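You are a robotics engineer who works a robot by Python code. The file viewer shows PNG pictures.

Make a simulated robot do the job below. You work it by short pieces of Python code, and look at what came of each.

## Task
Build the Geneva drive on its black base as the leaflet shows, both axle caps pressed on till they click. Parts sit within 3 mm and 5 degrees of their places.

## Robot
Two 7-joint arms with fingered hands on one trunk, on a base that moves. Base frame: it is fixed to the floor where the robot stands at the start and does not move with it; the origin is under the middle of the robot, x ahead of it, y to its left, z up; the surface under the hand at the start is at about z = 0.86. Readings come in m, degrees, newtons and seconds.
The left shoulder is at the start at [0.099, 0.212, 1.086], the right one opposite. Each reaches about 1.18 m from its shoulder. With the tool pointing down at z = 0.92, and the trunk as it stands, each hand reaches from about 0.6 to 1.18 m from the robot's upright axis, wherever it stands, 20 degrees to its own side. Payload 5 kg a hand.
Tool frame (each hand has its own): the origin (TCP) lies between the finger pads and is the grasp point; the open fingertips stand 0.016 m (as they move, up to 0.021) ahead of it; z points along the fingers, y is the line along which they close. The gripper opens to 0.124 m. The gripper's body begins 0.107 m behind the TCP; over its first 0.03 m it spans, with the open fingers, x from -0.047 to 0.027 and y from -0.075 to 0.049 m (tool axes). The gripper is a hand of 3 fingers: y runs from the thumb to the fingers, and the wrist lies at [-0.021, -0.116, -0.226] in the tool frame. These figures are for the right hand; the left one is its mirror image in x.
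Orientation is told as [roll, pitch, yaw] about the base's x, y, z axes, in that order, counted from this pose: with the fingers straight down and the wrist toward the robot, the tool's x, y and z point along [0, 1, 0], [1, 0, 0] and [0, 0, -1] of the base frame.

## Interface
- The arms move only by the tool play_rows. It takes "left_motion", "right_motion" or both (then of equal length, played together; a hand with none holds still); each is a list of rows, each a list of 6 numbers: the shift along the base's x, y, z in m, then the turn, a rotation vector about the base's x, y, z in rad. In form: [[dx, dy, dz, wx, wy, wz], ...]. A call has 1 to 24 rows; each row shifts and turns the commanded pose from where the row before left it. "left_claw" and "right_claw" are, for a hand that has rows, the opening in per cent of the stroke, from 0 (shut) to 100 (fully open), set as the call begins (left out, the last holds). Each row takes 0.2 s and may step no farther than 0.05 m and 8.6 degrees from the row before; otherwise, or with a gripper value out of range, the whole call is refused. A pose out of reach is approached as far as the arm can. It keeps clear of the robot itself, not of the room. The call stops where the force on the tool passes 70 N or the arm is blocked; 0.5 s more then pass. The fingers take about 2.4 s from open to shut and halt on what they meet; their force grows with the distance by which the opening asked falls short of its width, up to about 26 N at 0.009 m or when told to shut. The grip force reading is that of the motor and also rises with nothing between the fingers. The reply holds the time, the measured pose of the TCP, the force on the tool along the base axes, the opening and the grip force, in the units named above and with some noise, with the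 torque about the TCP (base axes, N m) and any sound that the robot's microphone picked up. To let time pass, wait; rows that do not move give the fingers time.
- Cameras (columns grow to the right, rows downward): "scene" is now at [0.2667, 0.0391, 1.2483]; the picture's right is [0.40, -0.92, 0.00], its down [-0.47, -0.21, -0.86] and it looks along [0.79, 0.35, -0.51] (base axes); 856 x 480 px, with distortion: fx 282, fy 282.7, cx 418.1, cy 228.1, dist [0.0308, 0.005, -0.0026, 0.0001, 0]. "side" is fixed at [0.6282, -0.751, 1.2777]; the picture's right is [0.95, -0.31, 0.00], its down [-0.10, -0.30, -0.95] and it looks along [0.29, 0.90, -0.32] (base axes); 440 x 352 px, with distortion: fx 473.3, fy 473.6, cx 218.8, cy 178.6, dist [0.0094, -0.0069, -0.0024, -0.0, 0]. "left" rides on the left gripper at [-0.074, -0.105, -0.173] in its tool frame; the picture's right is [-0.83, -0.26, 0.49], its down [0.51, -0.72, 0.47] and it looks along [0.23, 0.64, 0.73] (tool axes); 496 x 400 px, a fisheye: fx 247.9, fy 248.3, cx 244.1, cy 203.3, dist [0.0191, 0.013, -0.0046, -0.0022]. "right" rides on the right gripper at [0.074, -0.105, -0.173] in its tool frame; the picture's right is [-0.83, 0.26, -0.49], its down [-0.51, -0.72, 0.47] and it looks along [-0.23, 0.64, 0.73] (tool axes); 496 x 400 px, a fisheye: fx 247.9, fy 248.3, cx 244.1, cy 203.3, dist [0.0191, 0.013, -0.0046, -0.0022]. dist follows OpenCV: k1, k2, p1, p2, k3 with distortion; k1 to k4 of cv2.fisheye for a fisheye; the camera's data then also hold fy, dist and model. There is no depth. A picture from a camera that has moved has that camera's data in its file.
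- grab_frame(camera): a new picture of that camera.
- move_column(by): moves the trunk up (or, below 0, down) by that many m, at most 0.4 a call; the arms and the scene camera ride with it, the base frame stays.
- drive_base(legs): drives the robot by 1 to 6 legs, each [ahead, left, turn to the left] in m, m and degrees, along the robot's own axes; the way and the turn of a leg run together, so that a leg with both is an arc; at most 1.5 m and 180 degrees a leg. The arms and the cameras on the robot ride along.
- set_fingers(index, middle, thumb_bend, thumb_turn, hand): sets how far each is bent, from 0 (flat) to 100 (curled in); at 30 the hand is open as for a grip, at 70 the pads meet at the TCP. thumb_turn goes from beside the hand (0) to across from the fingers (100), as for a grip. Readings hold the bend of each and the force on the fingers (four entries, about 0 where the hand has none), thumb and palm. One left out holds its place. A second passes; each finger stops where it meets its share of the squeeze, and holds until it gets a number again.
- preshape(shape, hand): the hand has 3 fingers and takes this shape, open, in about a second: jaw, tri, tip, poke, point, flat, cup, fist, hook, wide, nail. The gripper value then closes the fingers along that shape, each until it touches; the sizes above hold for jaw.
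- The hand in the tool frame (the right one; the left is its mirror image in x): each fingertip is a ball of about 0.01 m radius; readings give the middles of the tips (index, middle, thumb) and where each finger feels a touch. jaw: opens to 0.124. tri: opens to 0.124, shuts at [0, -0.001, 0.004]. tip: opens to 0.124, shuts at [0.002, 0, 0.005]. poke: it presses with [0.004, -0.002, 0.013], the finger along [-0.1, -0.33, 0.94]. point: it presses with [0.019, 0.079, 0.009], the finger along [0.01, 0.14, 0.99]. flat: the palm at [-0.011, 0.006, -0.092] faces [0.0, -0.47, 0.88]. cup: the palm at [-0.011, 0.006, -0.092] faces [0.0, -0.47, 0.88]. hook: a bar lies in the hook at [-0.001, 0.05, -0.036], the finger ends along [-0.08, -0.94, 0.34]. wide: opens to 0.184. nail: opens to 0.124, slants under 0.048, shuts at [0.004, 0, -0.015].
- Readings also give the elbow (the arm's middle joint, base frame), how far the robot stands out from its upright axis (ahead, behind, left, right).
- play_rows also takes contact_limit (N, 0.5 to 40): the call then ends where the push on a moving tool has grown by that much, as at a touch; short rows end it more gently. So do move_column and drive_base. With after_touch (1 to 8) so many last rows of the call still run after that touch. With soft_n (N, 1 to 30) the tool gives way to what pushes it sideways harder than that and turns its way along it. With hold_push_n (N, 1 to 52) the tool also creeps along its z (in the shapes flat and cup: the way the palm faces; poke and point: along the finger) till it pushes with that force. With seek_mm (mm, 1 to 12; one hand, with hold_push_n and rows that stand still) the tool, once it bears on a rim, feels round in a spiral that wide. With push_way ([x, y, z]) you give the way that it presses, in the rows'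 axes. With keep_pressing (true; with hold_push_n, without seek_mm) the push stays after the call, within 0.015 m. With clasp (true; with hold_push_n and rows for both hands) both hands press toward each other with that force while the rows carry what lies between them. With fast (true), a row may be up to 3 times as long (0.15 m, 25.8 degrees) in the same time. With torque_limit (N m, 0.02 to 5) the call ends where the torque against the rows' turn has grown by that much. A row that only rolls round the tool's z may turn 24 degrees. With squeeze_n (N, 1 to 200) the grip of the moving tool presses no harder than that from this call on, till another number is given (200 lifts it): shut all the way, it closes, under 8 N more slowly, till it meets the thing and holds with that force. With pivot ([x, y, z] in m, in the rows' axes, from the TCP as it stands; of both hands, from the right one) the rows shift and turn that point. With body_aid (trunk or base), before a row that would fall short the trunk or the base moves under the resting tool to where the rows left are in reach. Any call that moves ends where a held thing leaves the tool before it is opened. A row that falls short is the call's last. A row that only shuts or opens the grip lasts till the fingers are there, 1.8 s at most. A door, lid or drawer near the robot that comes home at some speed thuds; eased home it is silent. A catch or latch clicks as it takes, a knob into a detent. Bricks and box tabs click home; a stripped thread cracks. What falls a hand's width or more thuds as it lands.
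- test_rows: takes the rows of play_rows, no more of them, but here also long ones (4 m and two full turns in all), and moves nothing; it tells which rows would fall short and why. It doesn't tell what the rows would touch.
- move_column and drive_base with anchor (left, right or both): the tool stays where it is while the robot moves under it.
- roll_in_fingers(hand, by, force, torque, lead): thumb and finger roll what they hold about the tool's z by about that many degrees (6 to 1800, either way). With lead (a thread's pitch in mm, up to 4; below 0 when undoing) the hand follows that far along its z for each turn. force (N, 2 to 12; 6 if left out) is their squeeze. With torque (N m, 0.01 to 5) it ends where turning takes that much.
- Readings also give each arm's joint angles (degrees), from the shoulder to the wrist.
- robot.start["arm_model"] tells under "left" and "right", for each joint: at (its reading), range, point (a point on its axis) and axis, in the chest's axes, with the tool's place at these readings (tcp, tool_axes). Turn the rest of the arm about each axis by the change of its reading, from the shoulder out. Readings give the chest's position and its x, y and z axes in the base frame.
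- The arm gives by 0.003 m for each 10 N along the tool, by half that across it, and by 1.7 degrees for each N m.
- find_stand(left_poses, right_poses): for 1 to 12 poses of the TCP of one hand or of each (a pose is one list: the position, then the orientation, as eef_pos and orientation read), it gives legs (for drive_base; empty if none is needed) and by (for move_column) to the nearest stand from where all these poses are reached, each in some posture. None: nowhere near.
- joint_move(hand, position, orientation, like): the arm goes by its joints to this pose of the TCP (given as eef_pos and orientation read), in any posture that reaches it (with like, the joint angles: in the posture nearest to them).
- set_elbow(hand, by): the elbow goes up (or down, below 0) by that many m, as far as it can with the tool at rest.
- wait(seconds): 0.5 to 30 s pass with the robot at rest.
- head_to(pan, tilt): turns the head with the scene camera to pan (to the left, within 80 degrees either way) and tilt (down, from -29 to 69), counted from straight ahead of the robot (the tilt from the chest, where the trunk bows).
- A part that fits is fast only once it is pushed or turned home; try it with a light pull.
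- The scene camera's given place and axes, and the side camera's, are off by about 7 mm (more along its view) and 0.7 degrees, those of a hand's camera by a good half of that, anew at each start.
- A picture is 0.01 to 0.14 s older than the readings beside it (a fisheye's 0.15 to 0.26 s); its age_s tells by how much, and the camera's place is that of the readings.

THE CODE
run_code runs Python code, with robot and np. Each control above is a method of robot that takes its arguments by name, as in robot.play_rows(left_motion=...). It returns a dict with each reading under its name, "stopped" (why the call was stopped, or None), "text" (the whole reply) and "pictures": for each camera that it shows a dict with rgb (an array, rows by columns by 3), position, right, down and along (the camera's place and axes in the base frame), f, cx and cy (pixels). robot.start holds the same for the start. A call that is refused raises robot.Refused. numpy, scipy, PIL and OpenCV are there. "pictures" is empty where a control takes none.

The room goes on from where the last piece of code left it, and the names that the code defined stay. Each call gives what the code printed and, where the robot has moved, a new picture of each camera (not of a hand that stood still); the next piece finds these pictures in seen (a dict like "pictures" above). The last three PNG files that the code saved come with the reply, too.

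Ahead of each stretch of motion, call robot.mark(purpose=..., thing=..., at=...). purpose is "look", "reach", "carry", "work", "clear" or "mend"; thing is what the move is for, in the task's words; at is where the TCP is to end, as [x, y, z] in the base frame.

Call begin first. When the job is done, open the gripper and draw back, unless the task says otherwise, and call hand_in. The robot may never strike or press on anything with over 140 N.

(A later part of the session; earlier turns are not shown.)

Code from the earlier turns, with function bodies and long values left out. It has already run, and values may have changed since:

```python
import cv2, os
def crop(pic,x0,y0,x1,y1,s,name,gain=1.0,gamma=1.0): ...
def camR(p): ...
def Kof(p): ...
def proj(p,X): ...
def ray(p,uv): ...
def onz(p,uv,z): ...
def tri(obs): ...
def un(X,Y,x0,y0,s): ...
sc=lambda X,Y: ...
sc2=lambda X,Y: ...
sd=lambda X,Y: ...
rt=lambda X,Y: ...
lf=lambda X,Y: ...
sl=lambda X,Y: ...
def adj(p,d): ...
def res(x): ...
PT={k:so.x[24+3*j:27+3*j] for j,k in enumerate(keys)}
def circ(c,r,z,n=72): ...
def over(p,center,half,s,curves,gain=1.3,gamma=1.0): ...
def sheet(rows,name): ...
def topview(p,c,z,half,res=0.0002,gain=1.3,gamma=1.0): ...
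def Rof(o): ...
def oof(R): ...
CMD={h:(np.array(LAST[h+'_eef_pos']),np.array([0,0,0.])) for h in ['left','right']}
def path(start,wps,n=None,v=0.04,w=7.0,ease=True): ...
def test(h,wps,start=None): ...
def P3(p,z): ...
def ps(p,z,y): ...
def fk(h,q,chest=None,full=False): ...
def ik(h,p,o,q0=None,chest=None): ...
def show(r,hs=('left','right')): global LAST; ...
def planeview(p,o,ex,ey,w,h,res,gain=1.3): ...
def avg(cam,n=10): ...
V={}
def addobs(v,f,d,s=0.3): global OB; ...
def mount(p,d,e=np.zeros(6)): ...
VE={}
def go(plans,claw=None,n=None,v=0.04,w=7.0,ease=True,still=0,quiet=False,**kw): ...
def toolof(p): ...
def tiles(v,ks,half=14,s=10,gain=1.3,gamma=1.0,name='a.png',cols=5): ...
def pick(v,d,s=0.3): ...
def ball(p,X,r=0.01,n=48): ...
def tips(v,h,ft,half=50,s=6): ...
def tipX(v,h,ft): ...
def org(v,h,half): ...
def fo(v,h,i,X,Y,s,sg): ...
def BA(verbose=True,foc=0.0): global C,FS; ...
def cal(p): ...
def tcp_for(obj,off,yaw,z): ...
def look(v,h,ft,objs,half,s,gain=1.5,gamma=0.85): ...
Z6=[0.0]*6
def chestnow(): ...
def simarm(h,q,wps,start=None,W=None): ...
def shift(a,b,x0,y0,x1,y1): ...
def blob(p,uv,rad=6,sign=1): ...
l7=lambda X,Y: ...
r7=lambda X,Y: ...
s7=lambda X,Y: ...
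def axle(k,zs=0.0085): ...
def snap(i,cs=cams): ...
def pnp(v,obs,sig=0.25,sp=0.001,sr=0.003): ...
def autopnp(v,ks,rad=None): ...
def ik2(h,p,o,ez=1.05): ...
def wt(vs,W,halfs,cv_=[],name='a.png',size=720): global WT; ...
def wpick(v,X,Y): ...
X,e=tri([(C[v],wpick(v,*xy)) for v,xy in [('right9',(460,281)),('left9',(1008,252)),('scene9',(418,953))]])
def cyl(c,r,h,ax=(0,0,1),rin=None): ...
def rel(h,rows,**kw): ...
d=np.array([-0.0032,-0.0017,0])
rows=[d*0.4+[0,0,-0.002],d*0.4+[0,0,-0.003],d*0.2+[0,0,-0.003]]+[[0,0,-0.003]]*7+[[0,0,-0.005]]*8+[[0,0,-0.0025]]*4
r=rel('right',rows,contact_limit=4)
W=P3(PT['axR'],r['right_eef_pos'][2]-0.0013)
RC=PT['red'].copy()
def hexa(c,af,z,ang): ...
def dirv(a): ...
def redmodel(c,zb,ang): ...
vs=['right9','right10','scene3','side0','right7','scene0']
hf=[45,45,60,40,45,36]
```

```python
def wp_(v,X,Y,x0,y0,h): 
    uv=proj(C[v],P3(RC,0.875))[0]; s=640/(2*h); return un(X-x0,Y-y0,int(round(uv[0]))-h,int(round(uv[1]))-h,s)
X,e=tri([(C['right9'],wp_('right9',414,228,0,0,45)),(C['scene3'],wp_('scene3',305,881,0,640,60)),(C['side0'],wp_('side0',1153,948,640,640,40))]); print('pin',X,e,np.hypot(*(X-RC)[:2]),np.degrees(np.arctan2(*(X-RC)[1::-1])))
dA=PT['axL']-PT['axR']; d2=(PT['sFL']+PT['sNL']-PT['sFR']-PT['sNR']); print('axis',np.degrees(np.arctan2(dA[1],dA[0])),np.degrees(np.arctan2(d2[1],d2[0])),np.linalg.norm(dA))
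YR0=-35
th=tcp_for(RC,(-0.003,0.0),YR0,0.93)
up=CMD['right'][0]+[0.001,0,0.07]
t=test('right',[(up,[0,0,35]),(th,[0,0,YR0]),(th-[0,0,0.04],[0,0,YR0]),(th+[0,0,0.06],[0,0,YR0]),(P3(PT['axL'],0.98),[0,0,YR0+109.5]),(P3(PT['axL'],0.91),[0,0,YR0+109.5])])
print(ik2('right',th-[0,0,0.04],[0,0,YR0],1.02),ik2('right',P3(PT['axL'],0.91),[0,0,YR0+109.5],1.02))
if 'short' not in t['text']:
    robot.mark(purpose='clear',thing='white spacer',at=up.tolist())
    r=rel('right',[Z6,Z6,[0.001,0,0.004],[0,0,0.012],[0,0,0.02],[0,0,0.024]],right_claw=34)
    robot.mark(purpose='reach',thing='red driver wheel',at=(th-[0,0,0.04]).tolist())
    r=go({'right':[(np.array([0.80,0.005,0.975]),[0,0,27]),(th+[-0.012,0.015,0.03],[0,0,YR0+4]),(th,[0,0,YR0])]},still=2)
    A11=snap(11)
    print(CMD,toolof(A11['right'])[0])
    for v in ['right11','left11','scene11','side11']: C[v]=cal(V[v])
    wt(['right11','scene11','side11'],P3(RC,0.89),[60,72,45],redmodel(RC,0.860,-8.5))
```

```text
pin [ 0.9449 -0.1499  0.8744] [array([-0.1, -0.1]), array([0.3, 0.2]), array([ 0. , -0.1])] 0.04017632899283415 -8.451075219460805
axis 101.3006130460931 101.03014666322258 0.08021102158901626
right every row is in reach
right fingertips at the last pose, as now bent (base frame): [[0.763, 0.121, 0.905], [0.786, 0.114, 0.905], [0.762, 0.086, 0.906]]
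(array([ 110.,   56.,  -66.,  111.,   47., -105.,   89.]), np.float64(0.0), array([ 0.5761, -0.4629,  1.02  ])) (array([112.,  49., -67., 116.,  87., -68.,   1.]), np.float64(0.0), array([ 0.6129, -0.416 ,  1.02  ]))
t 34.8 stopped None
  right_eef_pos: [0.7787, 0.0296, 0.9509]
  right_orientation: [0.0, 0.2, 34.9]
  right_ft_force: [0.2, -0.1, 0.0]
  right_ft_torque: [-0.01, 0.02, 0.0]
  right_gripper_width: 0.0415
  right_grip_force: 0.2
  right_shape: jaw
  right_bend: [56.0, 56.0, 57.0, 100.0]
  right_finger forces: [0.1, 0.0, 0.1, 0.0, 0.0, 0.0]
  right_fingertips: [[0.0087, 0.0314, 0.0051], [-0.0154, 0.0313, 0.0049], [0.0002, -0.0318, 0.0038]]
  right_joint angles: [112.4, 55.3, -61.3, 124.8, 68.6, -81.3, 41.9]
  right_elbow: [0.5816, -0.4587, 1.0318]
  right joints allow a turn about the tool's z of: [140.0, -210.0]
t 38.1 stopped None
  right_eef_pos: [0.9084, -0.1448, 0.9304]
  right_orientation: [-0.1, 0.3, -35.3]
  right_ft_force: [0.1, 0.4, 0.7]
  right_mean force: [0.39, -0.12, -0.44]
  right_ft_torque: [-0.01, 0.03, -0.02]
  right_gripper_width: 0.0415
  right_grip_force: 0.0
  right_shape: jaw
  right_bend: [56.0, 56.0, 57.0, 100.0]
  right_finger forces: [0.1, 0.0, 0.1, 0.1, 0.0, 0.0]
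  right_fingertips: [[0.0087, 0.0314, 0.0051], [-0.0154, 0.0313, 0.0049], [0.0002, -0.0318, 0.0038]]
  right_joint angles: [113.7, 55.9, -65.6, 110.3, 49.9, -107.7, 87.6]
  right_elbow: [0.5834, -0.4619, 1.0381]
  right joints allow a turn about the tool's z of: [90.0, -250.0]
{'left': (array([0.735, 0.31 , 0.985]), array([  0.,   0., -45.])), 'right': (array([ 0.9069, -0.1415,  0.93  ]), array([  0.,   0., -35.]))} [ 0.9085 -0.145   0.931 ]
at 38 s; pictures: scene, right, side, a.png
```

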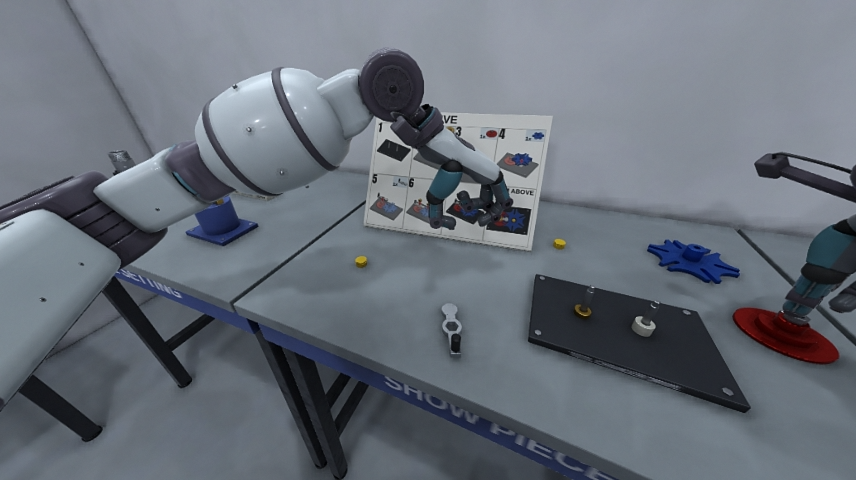

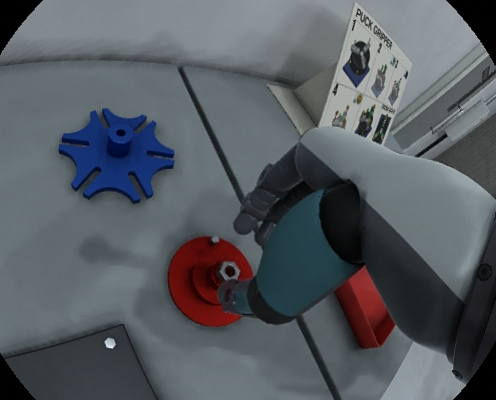

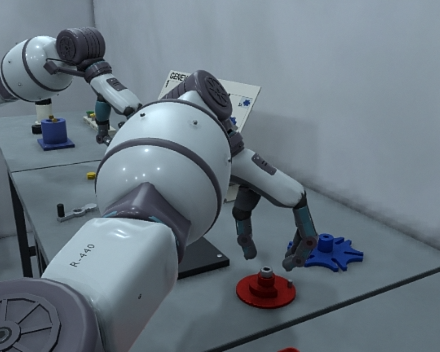

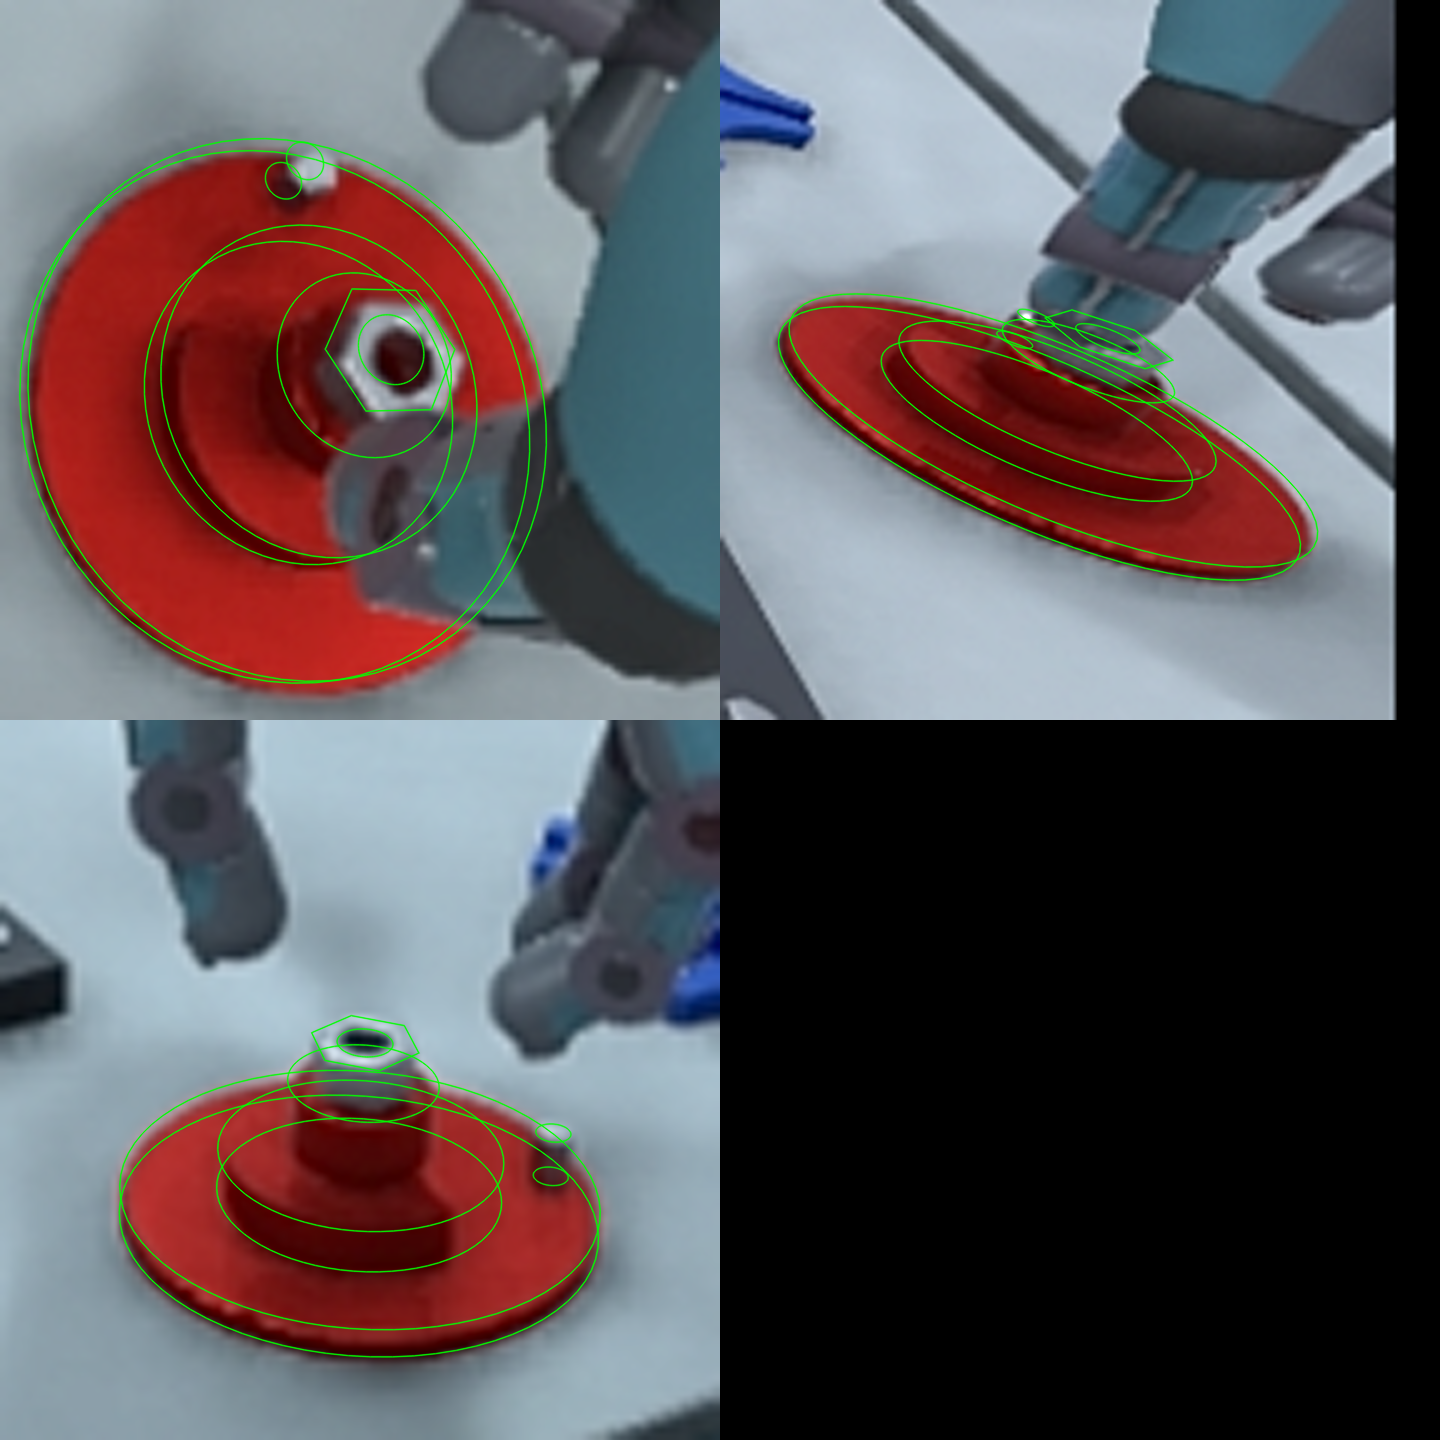

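```python
addobs('right11',None,dict(red=wpick('right11',398,361),pin=wpick('right11',313,171)),0.25)
addobs('right11',None,dict(sFR=blob(V['right11'],proj(C['right11'],PT['sFR'])[0],10),star=blob(V['right11'],(120.5,132),7,-1)),0.3)
addobs('right9',None,dict(pin=wp_('right9',414,228,0,0,45)),0.4); addobs('scene3',None,dict(pin=wp_('scene3',305,881,0,640,60)),0.4); addobs('side0',None,dict(pin=wp_('side0',1153,948,640,640,40)),0.4)
PT['pin']=X.copy()
BA(['red','pin','star','axL','axR'],foc=0.002)
def intool(v,uv,z):
    """tool-frame place of a point seen at uv in a hand camera, its world height z"""
    X=onz(C[v],uv,z); P,R=toolof(V[v]); e=VE.get(v,np.zeros(6))
    q=cal(V[v]); d=camR(C[v])@(X-C[v]['position']); Xn=q['position']+camR(q).T@d
    return R.T@(Xn-P)
print(intool('right11',wpick('right11',398,361),PT['red'][2]),np.degrees(np.arctan2(*(PT['pin']-PT['red'])[1::-1])))
sheet([[topview(C['right11'],PT['star'],0.866,0.08,0.0002,1.8,0.8),topview(C['right11'],PT['red'],PT['red'][2],0.02,0.00005,1.5,0.9)]],'a.png')
```

```text
cost 113.4 dof 328 focal [-0.001   0.0001  0.0001 -0.0002] [0.0014 0.0019 0.0015 0.0016]
scene [-0.0035  0.0021  0.0068  0.007  -0.0003 -0.0152]
side [ 0.0025 -0.0007 -0.0007  0.0073  0.0028  0.0059]
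left [-0.0024 -0.0033 -0.0013  0.0101  0.0009  0.0025]
right [0.0027 0.0011 0.012  0.0021 0.0022 0.0005]
axL [0.7655 0.1046 0.9331] [0.6 0.4 0.7]
axR [0.7812 0.0261 0.9334] [0.6 0.4 0.7]
pin [ 0.9441 -0.15    0.8752] [0.8 0.7 0.9]
red [ 0.9043 -0.1436  0.9008] [0.7 0.6 0.8]
star [ 1.0611 -0.0553  0.8944] [1.  0.6 0.9]
view err {'left2': [0.2, 0.0, 2.0, -3.6, -4.2, 2.8]}
[-0.0019 -0.005   0.0299] -9.130468931381904
at 38 s; pictures: a.png
```

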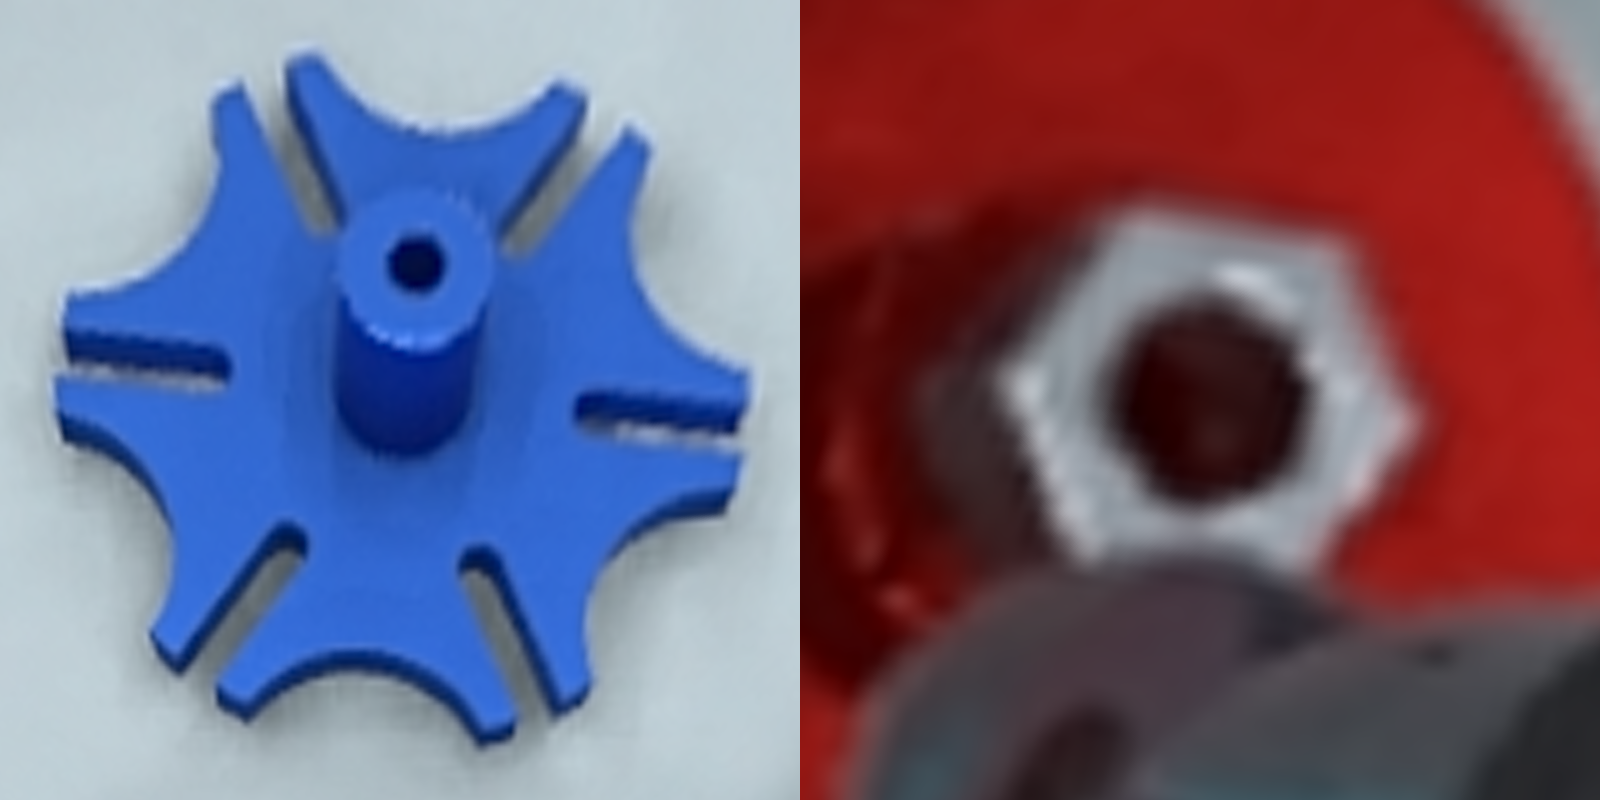

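```python
d=np.array([-0.003,0.0036,0])
rows=[d*0.35+[0,0,-0.004],d*0.35+[0,0,-0.005],d*0.3+[0,0,-0.005]]+[[0,0,-0.005]]*4+[[0,0,-0.0035],[0,0,-0.0017]]
print(np.sum(rows,0))
r=rel('right',rows,contact_limit=3)
if not r['stopped']:
    r=rel('right',[Z6]*3,right_claw=0,squeeze_n=16)
A12=snap(12)
for v in ['right12','left12','scene12','side12']: C[v]=cal(V[v])
wt(['right12','scene12','side12'],P3(RC,0.89),[72,72,45],[])
```

```text
[-0.003   0.0036 -0.0392]
t 40.2 stopped None
  right_eef_pos: [0.9048, -0.1385, 0.8916]
  right_orientation: [-0.1, 0.3, -35.3]
  right_ft_force: [-1.0, 0.8, 1.0]
  right_ft_torque: [0.01, 0.0, -0.02]
  right_gripper_width: 0.0415
  right_grip_force: 0.1
  right_shape: jaw
  right_bend: [57.0, 56.0, 57.0, 100.0]
  right_finger forces: [0.4, 0.0, 0.1, 0.0, 0.1, 0.0]
  right_fingertips: [[0.0093, 0.0297, 0.0051], [-0.0154, 0.0313, 0.0049], [0.0002, -0.0318, 0.0038]]
  right_touch: [[0.0132, 0.0335, 0.0155], -, -]
  right_joint angles: [111.0, 56.0, -67.3, 111.2, 48.0, -105.4, 89.9]
  right_elbow: [0.5754, -0.4594, 1.0261]
  right joints allow a turn about the tool's z of: [100.0, -250.0]
t 42.0 stopped None
  right_eef_pos: [0.9046, -0.1378, 0.892]
  right_orientation: [-0.1, 0.2, -35.2]
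  right_ft_force: [-0.5, 1.2, 0.2]
  right_mean force: [0.21, 0.26, 0.29]
  right_ft_torque: [0.03, 0.08, -0.03]
  right_gripper_width: 0.0233
  right_grip_force: 6.8
  right_shape: jaw
  right_bend: [67.0, 63.0, 62.0, 100.0]
  right_finger forces: [3.7, 0.0, 0.1, 0.0, 4.9, 0.1]
  right_fingertips: [[0.008, 0.0148, 0.0034], [-0.0139, 0.022, 0.0039], [-0.0001, -0.0221, 0.0031]]
  right_touch: [[0.0033, 0.0087, 0.0045], -, [-0.0009, -0.0166, 0.0068]]
  right_joint angles: [111.0, 56.0, -67.3, 111.2, 48.0, -105.4, 89.8]
  right_elbow: [0.5754, -0.4594, 1.0261]
  right joints allow a turn about the tool's z of: [100.0, -250.0]
at 42 s; pictures: scene, right, side, a.png
```

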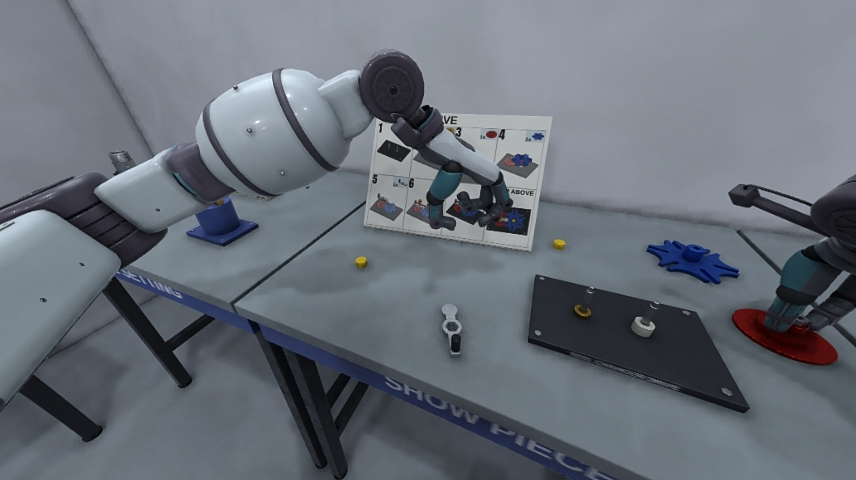

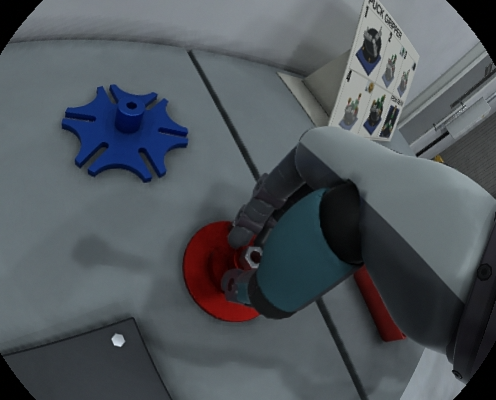

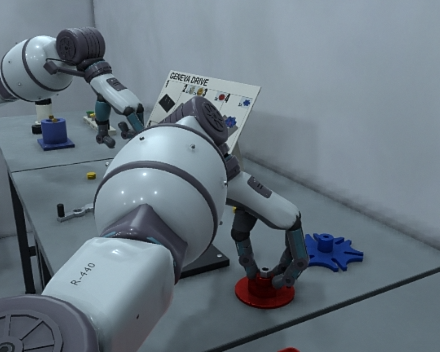

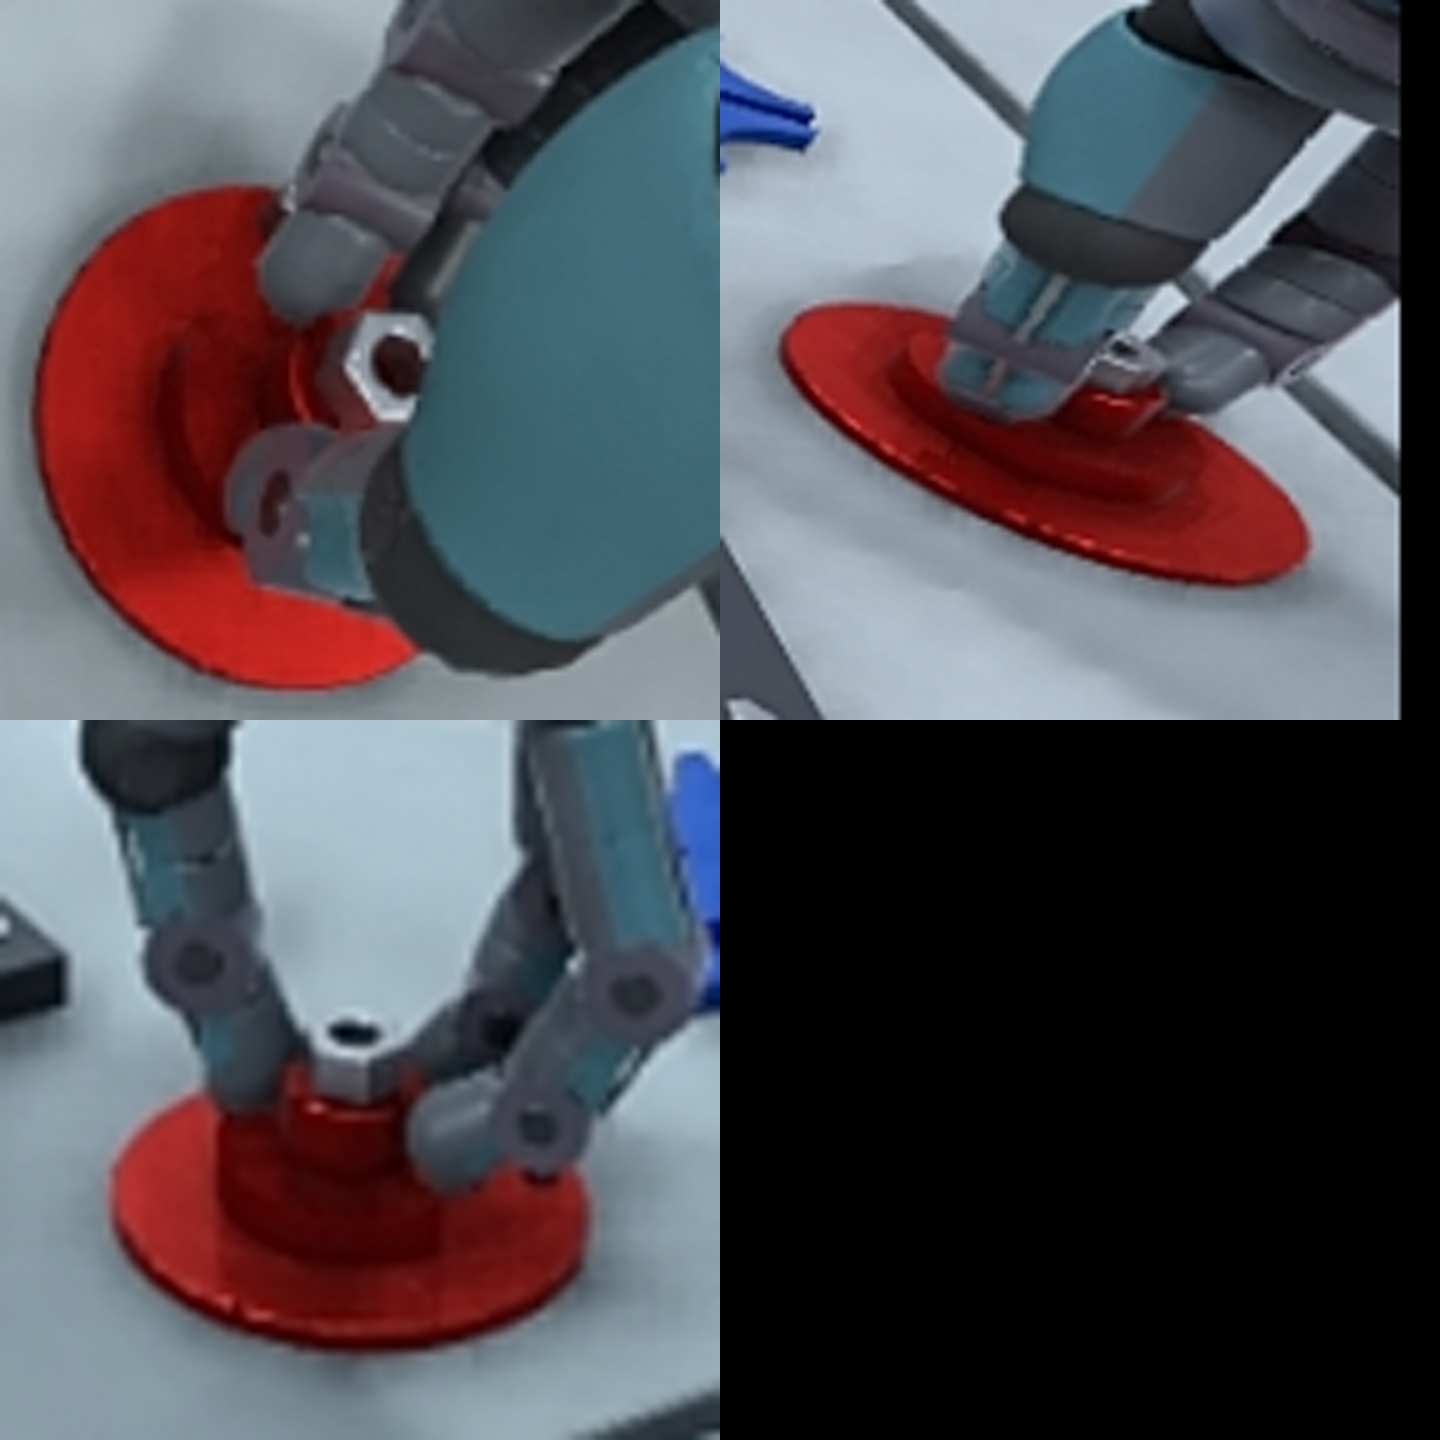

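```python
r=rel('right',[Z6]*4)
A12=snap(12)
for v in ['right12','left12','scene12','side12']: C[v]=cal(V[v])
wt(['right12','scene12','side12'],P3(RC,0.89),[72,72,45],[])
```

```text
t 43.1 stopped None
  right_eef_pos: [0.9048, -0.1377, 0.892]
  right_orientation: [0.0, 0.2, -35.3]
  right_ft_force: [1.6, 1.2, 2.6]
  right_mean force: [0.71, 0.56, 1.29]
  right_ft_torque: [0.04, 0.0, 0.03]
  right_gripper_width: 0.0186
  right_grip_force: 15.9
  right_shape: jaw
  right_bend: [69.0, 64.0, 63.0, 100.0]
  right_finger forces: [8.8, 4.5, 0.0, 0.0, 12.4, 0.0]
  right_fingertips: [[0.0081, 0.0112, 0.0047], [-0.0163, 0.0204, 0.0035], [0.0005, -0.0197, 0.0027]]
  right_touch: [[0.0031, 0.0078, 0.0041], [-0.0133, 0.0126, 0.0047], [-0.0027, -0.0145, 0.0041]]
  right_joint angles: [111.0, 56.0, -67.3, 111.2, 48.0, -105.4, 89.9]
  right_elbow: [0.5783, -0.4634, 1.0225]
  right joints allow a turn about the tool's z of: [100.0, -250.0]
at 43 s; pictures: scene, right, side, a.png
```

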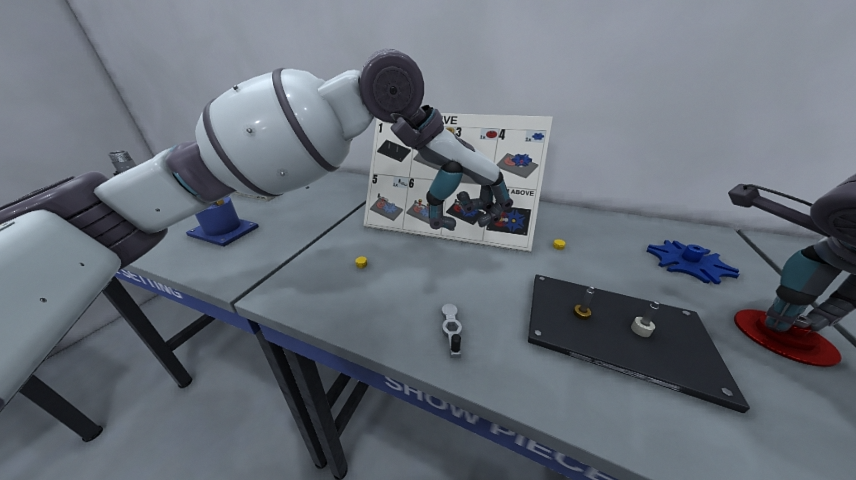

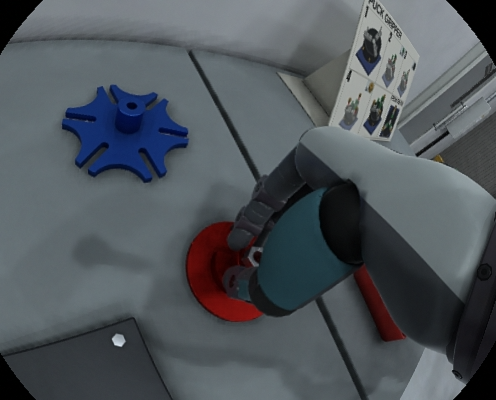

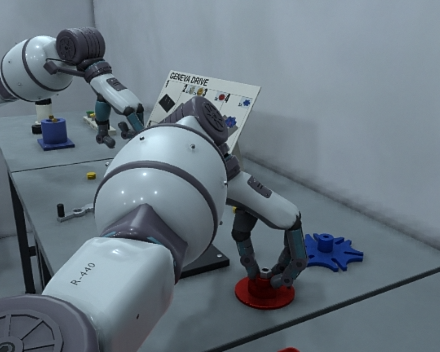

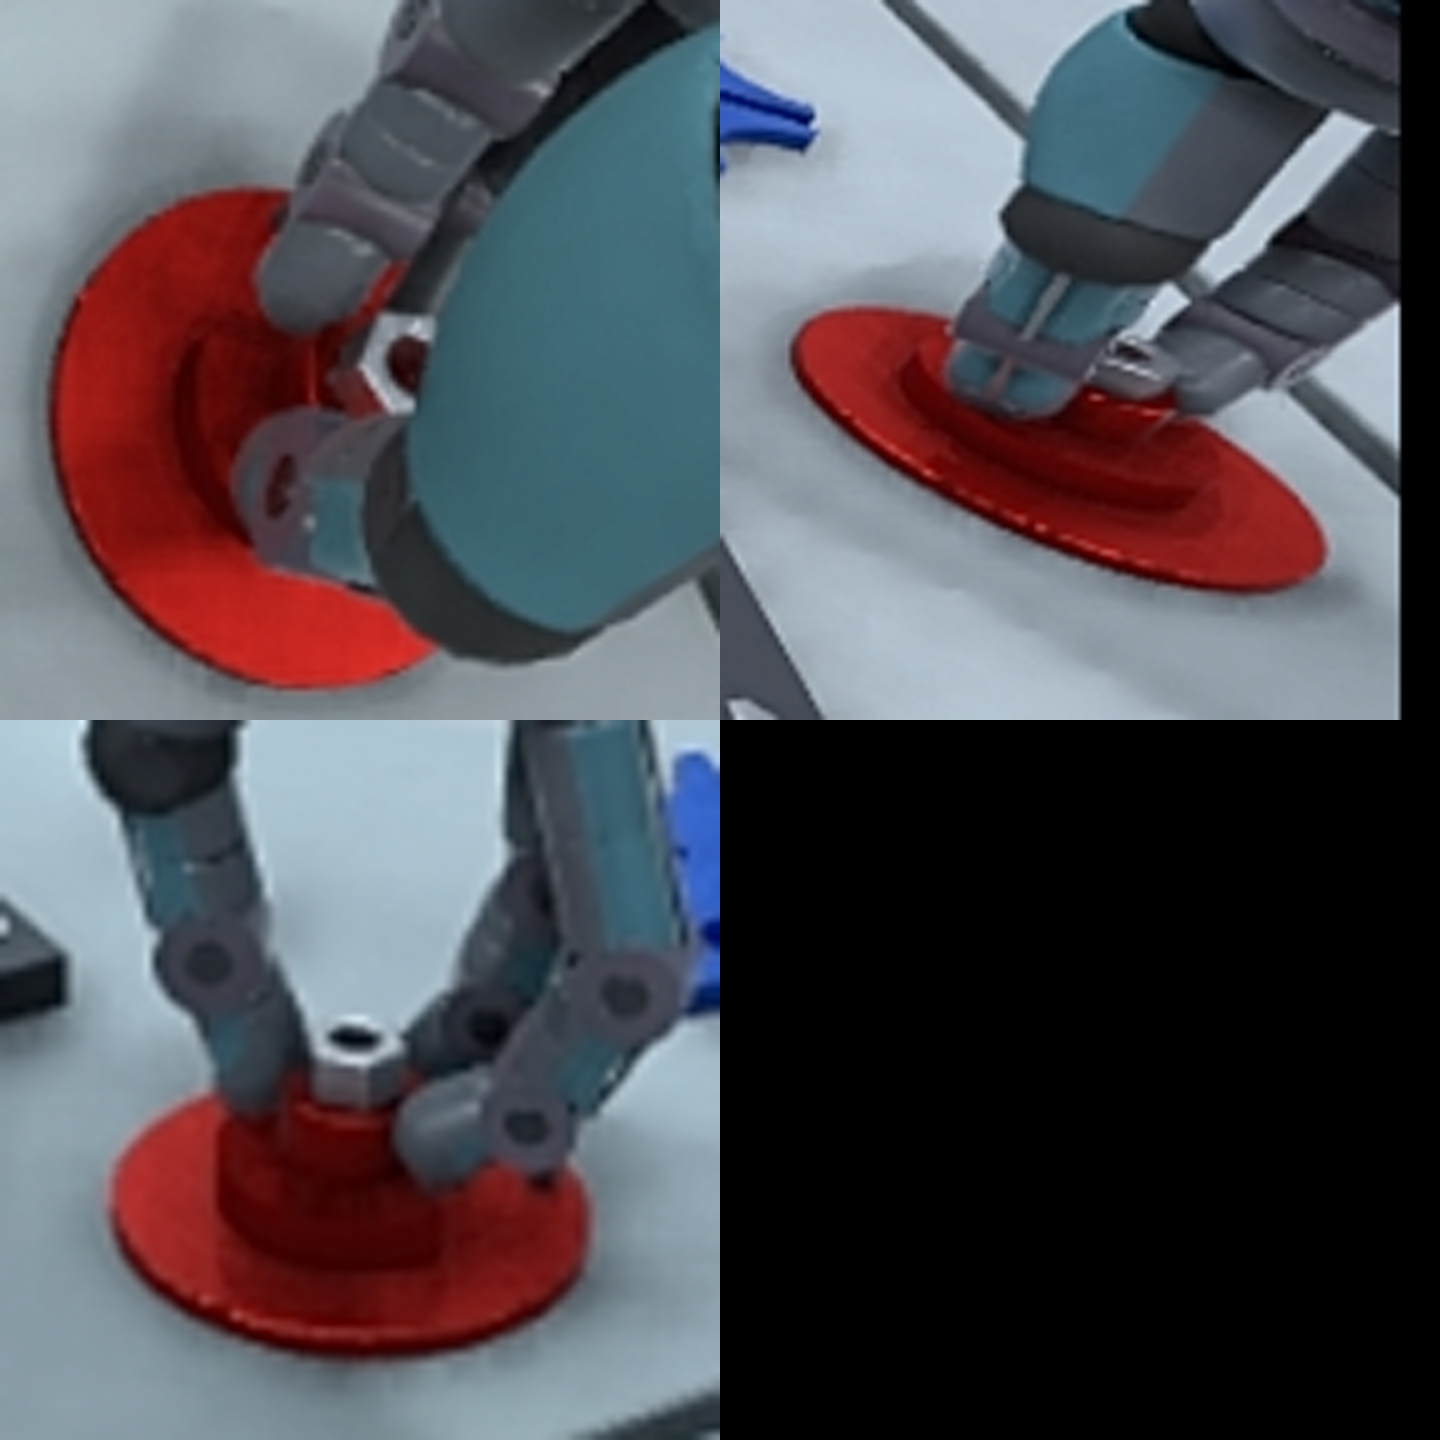

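```python
def circ3(T):
    T=np.array([t[:2] for t in T]); A_=2*(T[1:]-T[0]); b=(T[1:]**2).sum(1)-(T[0]**2).sum(); c=np.linalg.solve(A_,b); return c,np.linalg.norm(T[0]-c)
print(circ3(r['right_touch']))
X,e=tri([(C['scene12'],wpick('scene12',1131,351)),(C['side12'],wpick('side12',355,1038))]); print(X,e, Rof(r['right_orientation']).T@(X-r['right_eef_pos']))
Rt=Rof([0,0,YR0]); d=Rt@np.array([-0.0085,-0.0005,0]); print(d)
robot.mark(purpose='mend',thing='red driver wheel',at=(np.array(r['right_eef_pos'])+d).tolist())
r=rel('right',[Z6,Z6,d*0.3,d*0.4,d*0.3,Z6],right_claw=27)
A13=snap(13)
for v in ['right13','left13','scene13','side13']: C[v]=cal(V[v])
wt(['right13','scene13','side13'],P3(RC,0.89),[60,72,45],[])
```

```text
(array([-0.0084, -0.0011]), np.float64(0.014556328318684945))
[ 0.9009 -0.1465  0.9015] [array([-0. , -0.2]), array([-0.1,  0.2])] [-0.0094  0.0019 -0.0095]
[-0.0053 -0.0067  0.    ]
t 45.5 stopped None
  right_eef_pos: [0.8995, -0.1454, 0.8926]
  right_orientation: [0.0, 0.2, -35.3]
  right_ft_force: [-0.1, 0.1, 0.2]
  right_ft_torque: [0.0, -0.03, -0.01]
  right_gripper_width: 0.0361
  right_grip_force: 0.0
  right_shape: jaw
  right_bend: [59.0, 60.0, 58.0, 100.0]
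  right_finger forces: [0.1, 0.0, 0.1, 0.0, 0.1, 0.0]
  right_fingertips: [[0.0091, 0.0268, 0.0052], [-0.0159, 0.026, 0.0039], [0.0002, -0.0284, 0.0032]]
  right_joint angles: [110.6, 57.1, -67.0, 112.1, 48.1, -105.2, 89.8]
  right_elbow: [0.5714, -0.471, 1.0253]
  right joints allow a turn about the tool's z of: [90.0, -250.0]
at 46 s; pictures: scene, right, side, a.png
```

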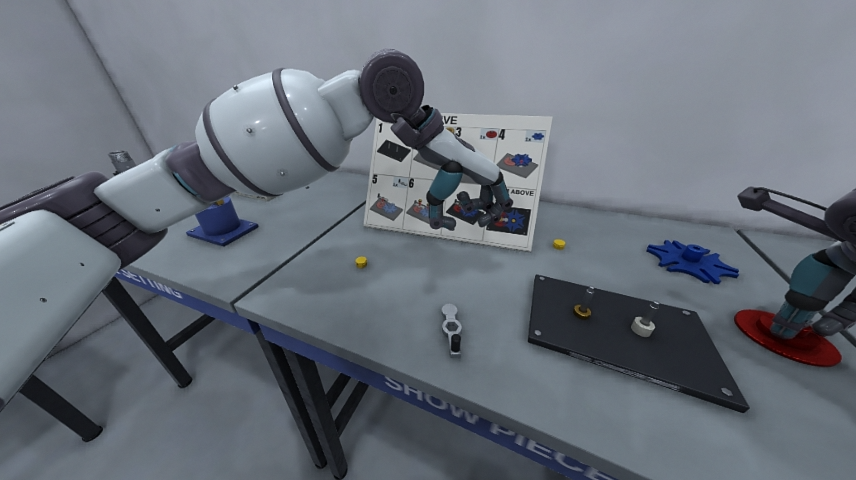

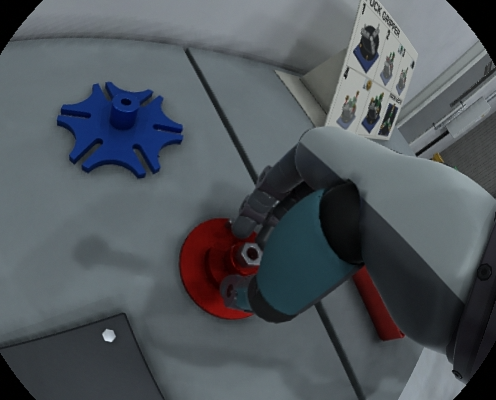

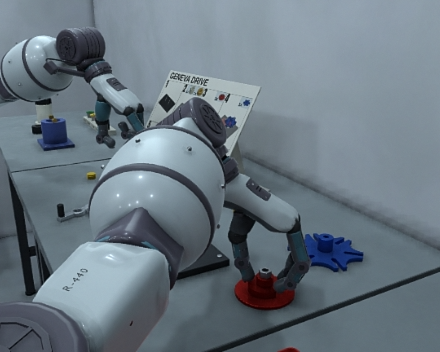

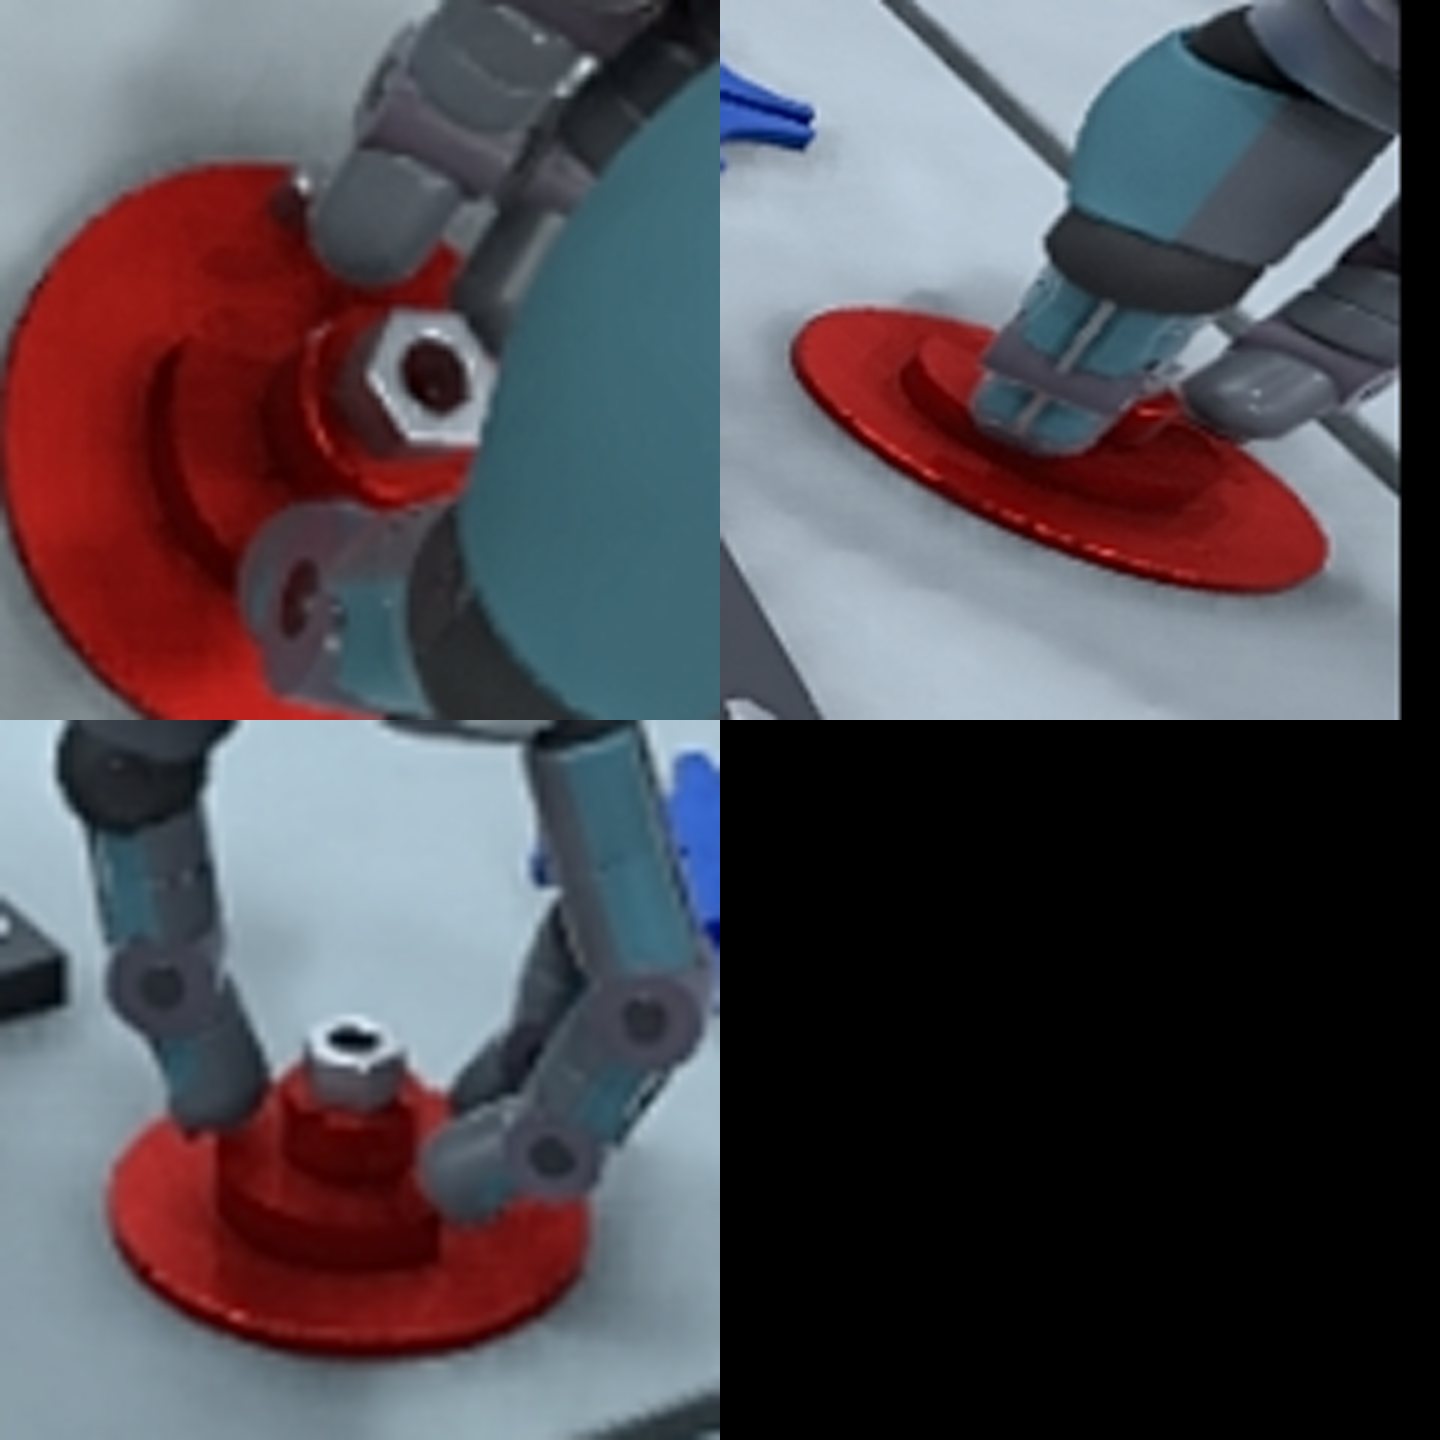

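```python
print(intool('right13',wpick('right13',435,377),0.9012))
r=rel('right',[[0,0,-0.0012]]+[Z6]*7,right_claw=0,squeeze_n=15)
print(circ3(r['right_touch']) if all(t is not None and len(t)==3 for t in r['right_touch']) else r['right_touch'])
A14=snap(14)
for v in ['right14','left14','scene14','side14']: C[v]=cal(V[v])
wt(['right14','scene14','side14'],P3(RC,0.89),[72,72,45],[])
```

```text
[-0.0018 -0.0006 -0.0085]
t 47.2 stopped None
  right_eef_pos: [0.8999, -0.1455, 0.8897]
  right_orientation: [0.0, 0.4, -35.2]
  right_ft_force: [0.0, 0.5, 1.3]
  right_mean force: [-0.22, 0.07, 1.11]
  right_ft_torque: [0.05, 0.11, 0.0]
  right_gripper_width: 0.0271
  right_grip_force: 15.6
  right_shape: jaw
  right_bend: [64.0, 60.0, 62.0, 100.0]
  right_finger forces: [7.5, 4.7, 0.0, 0.0, 13.2, 0.0]
  right_fingertips: [[0.0077, 0.0202, 0.0032], [-0.0162, 0.0253, 0.0039], [0.0006, -0.0243, 0.0027]]
  right_touch: [[0.0062, 0.0131, 0.004], [-0.015, 0.0219, 0.0154], [-0.0033, -0.0259, 0.0148]]
  right_joint angles: [110.5, 57.0, -67.0, 112.0, 48.2, -105.2, 89.8]
  right_elbow: [0.5706, -0.4692, 1.0228]
  right joints allow a turn about the tool's z of: [90.0, -250.0]
(array([-0.0129, -0.0029]), np.float64(0.024902212685635788))
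at 47 s; pictures: scene, right, side, a.png
```

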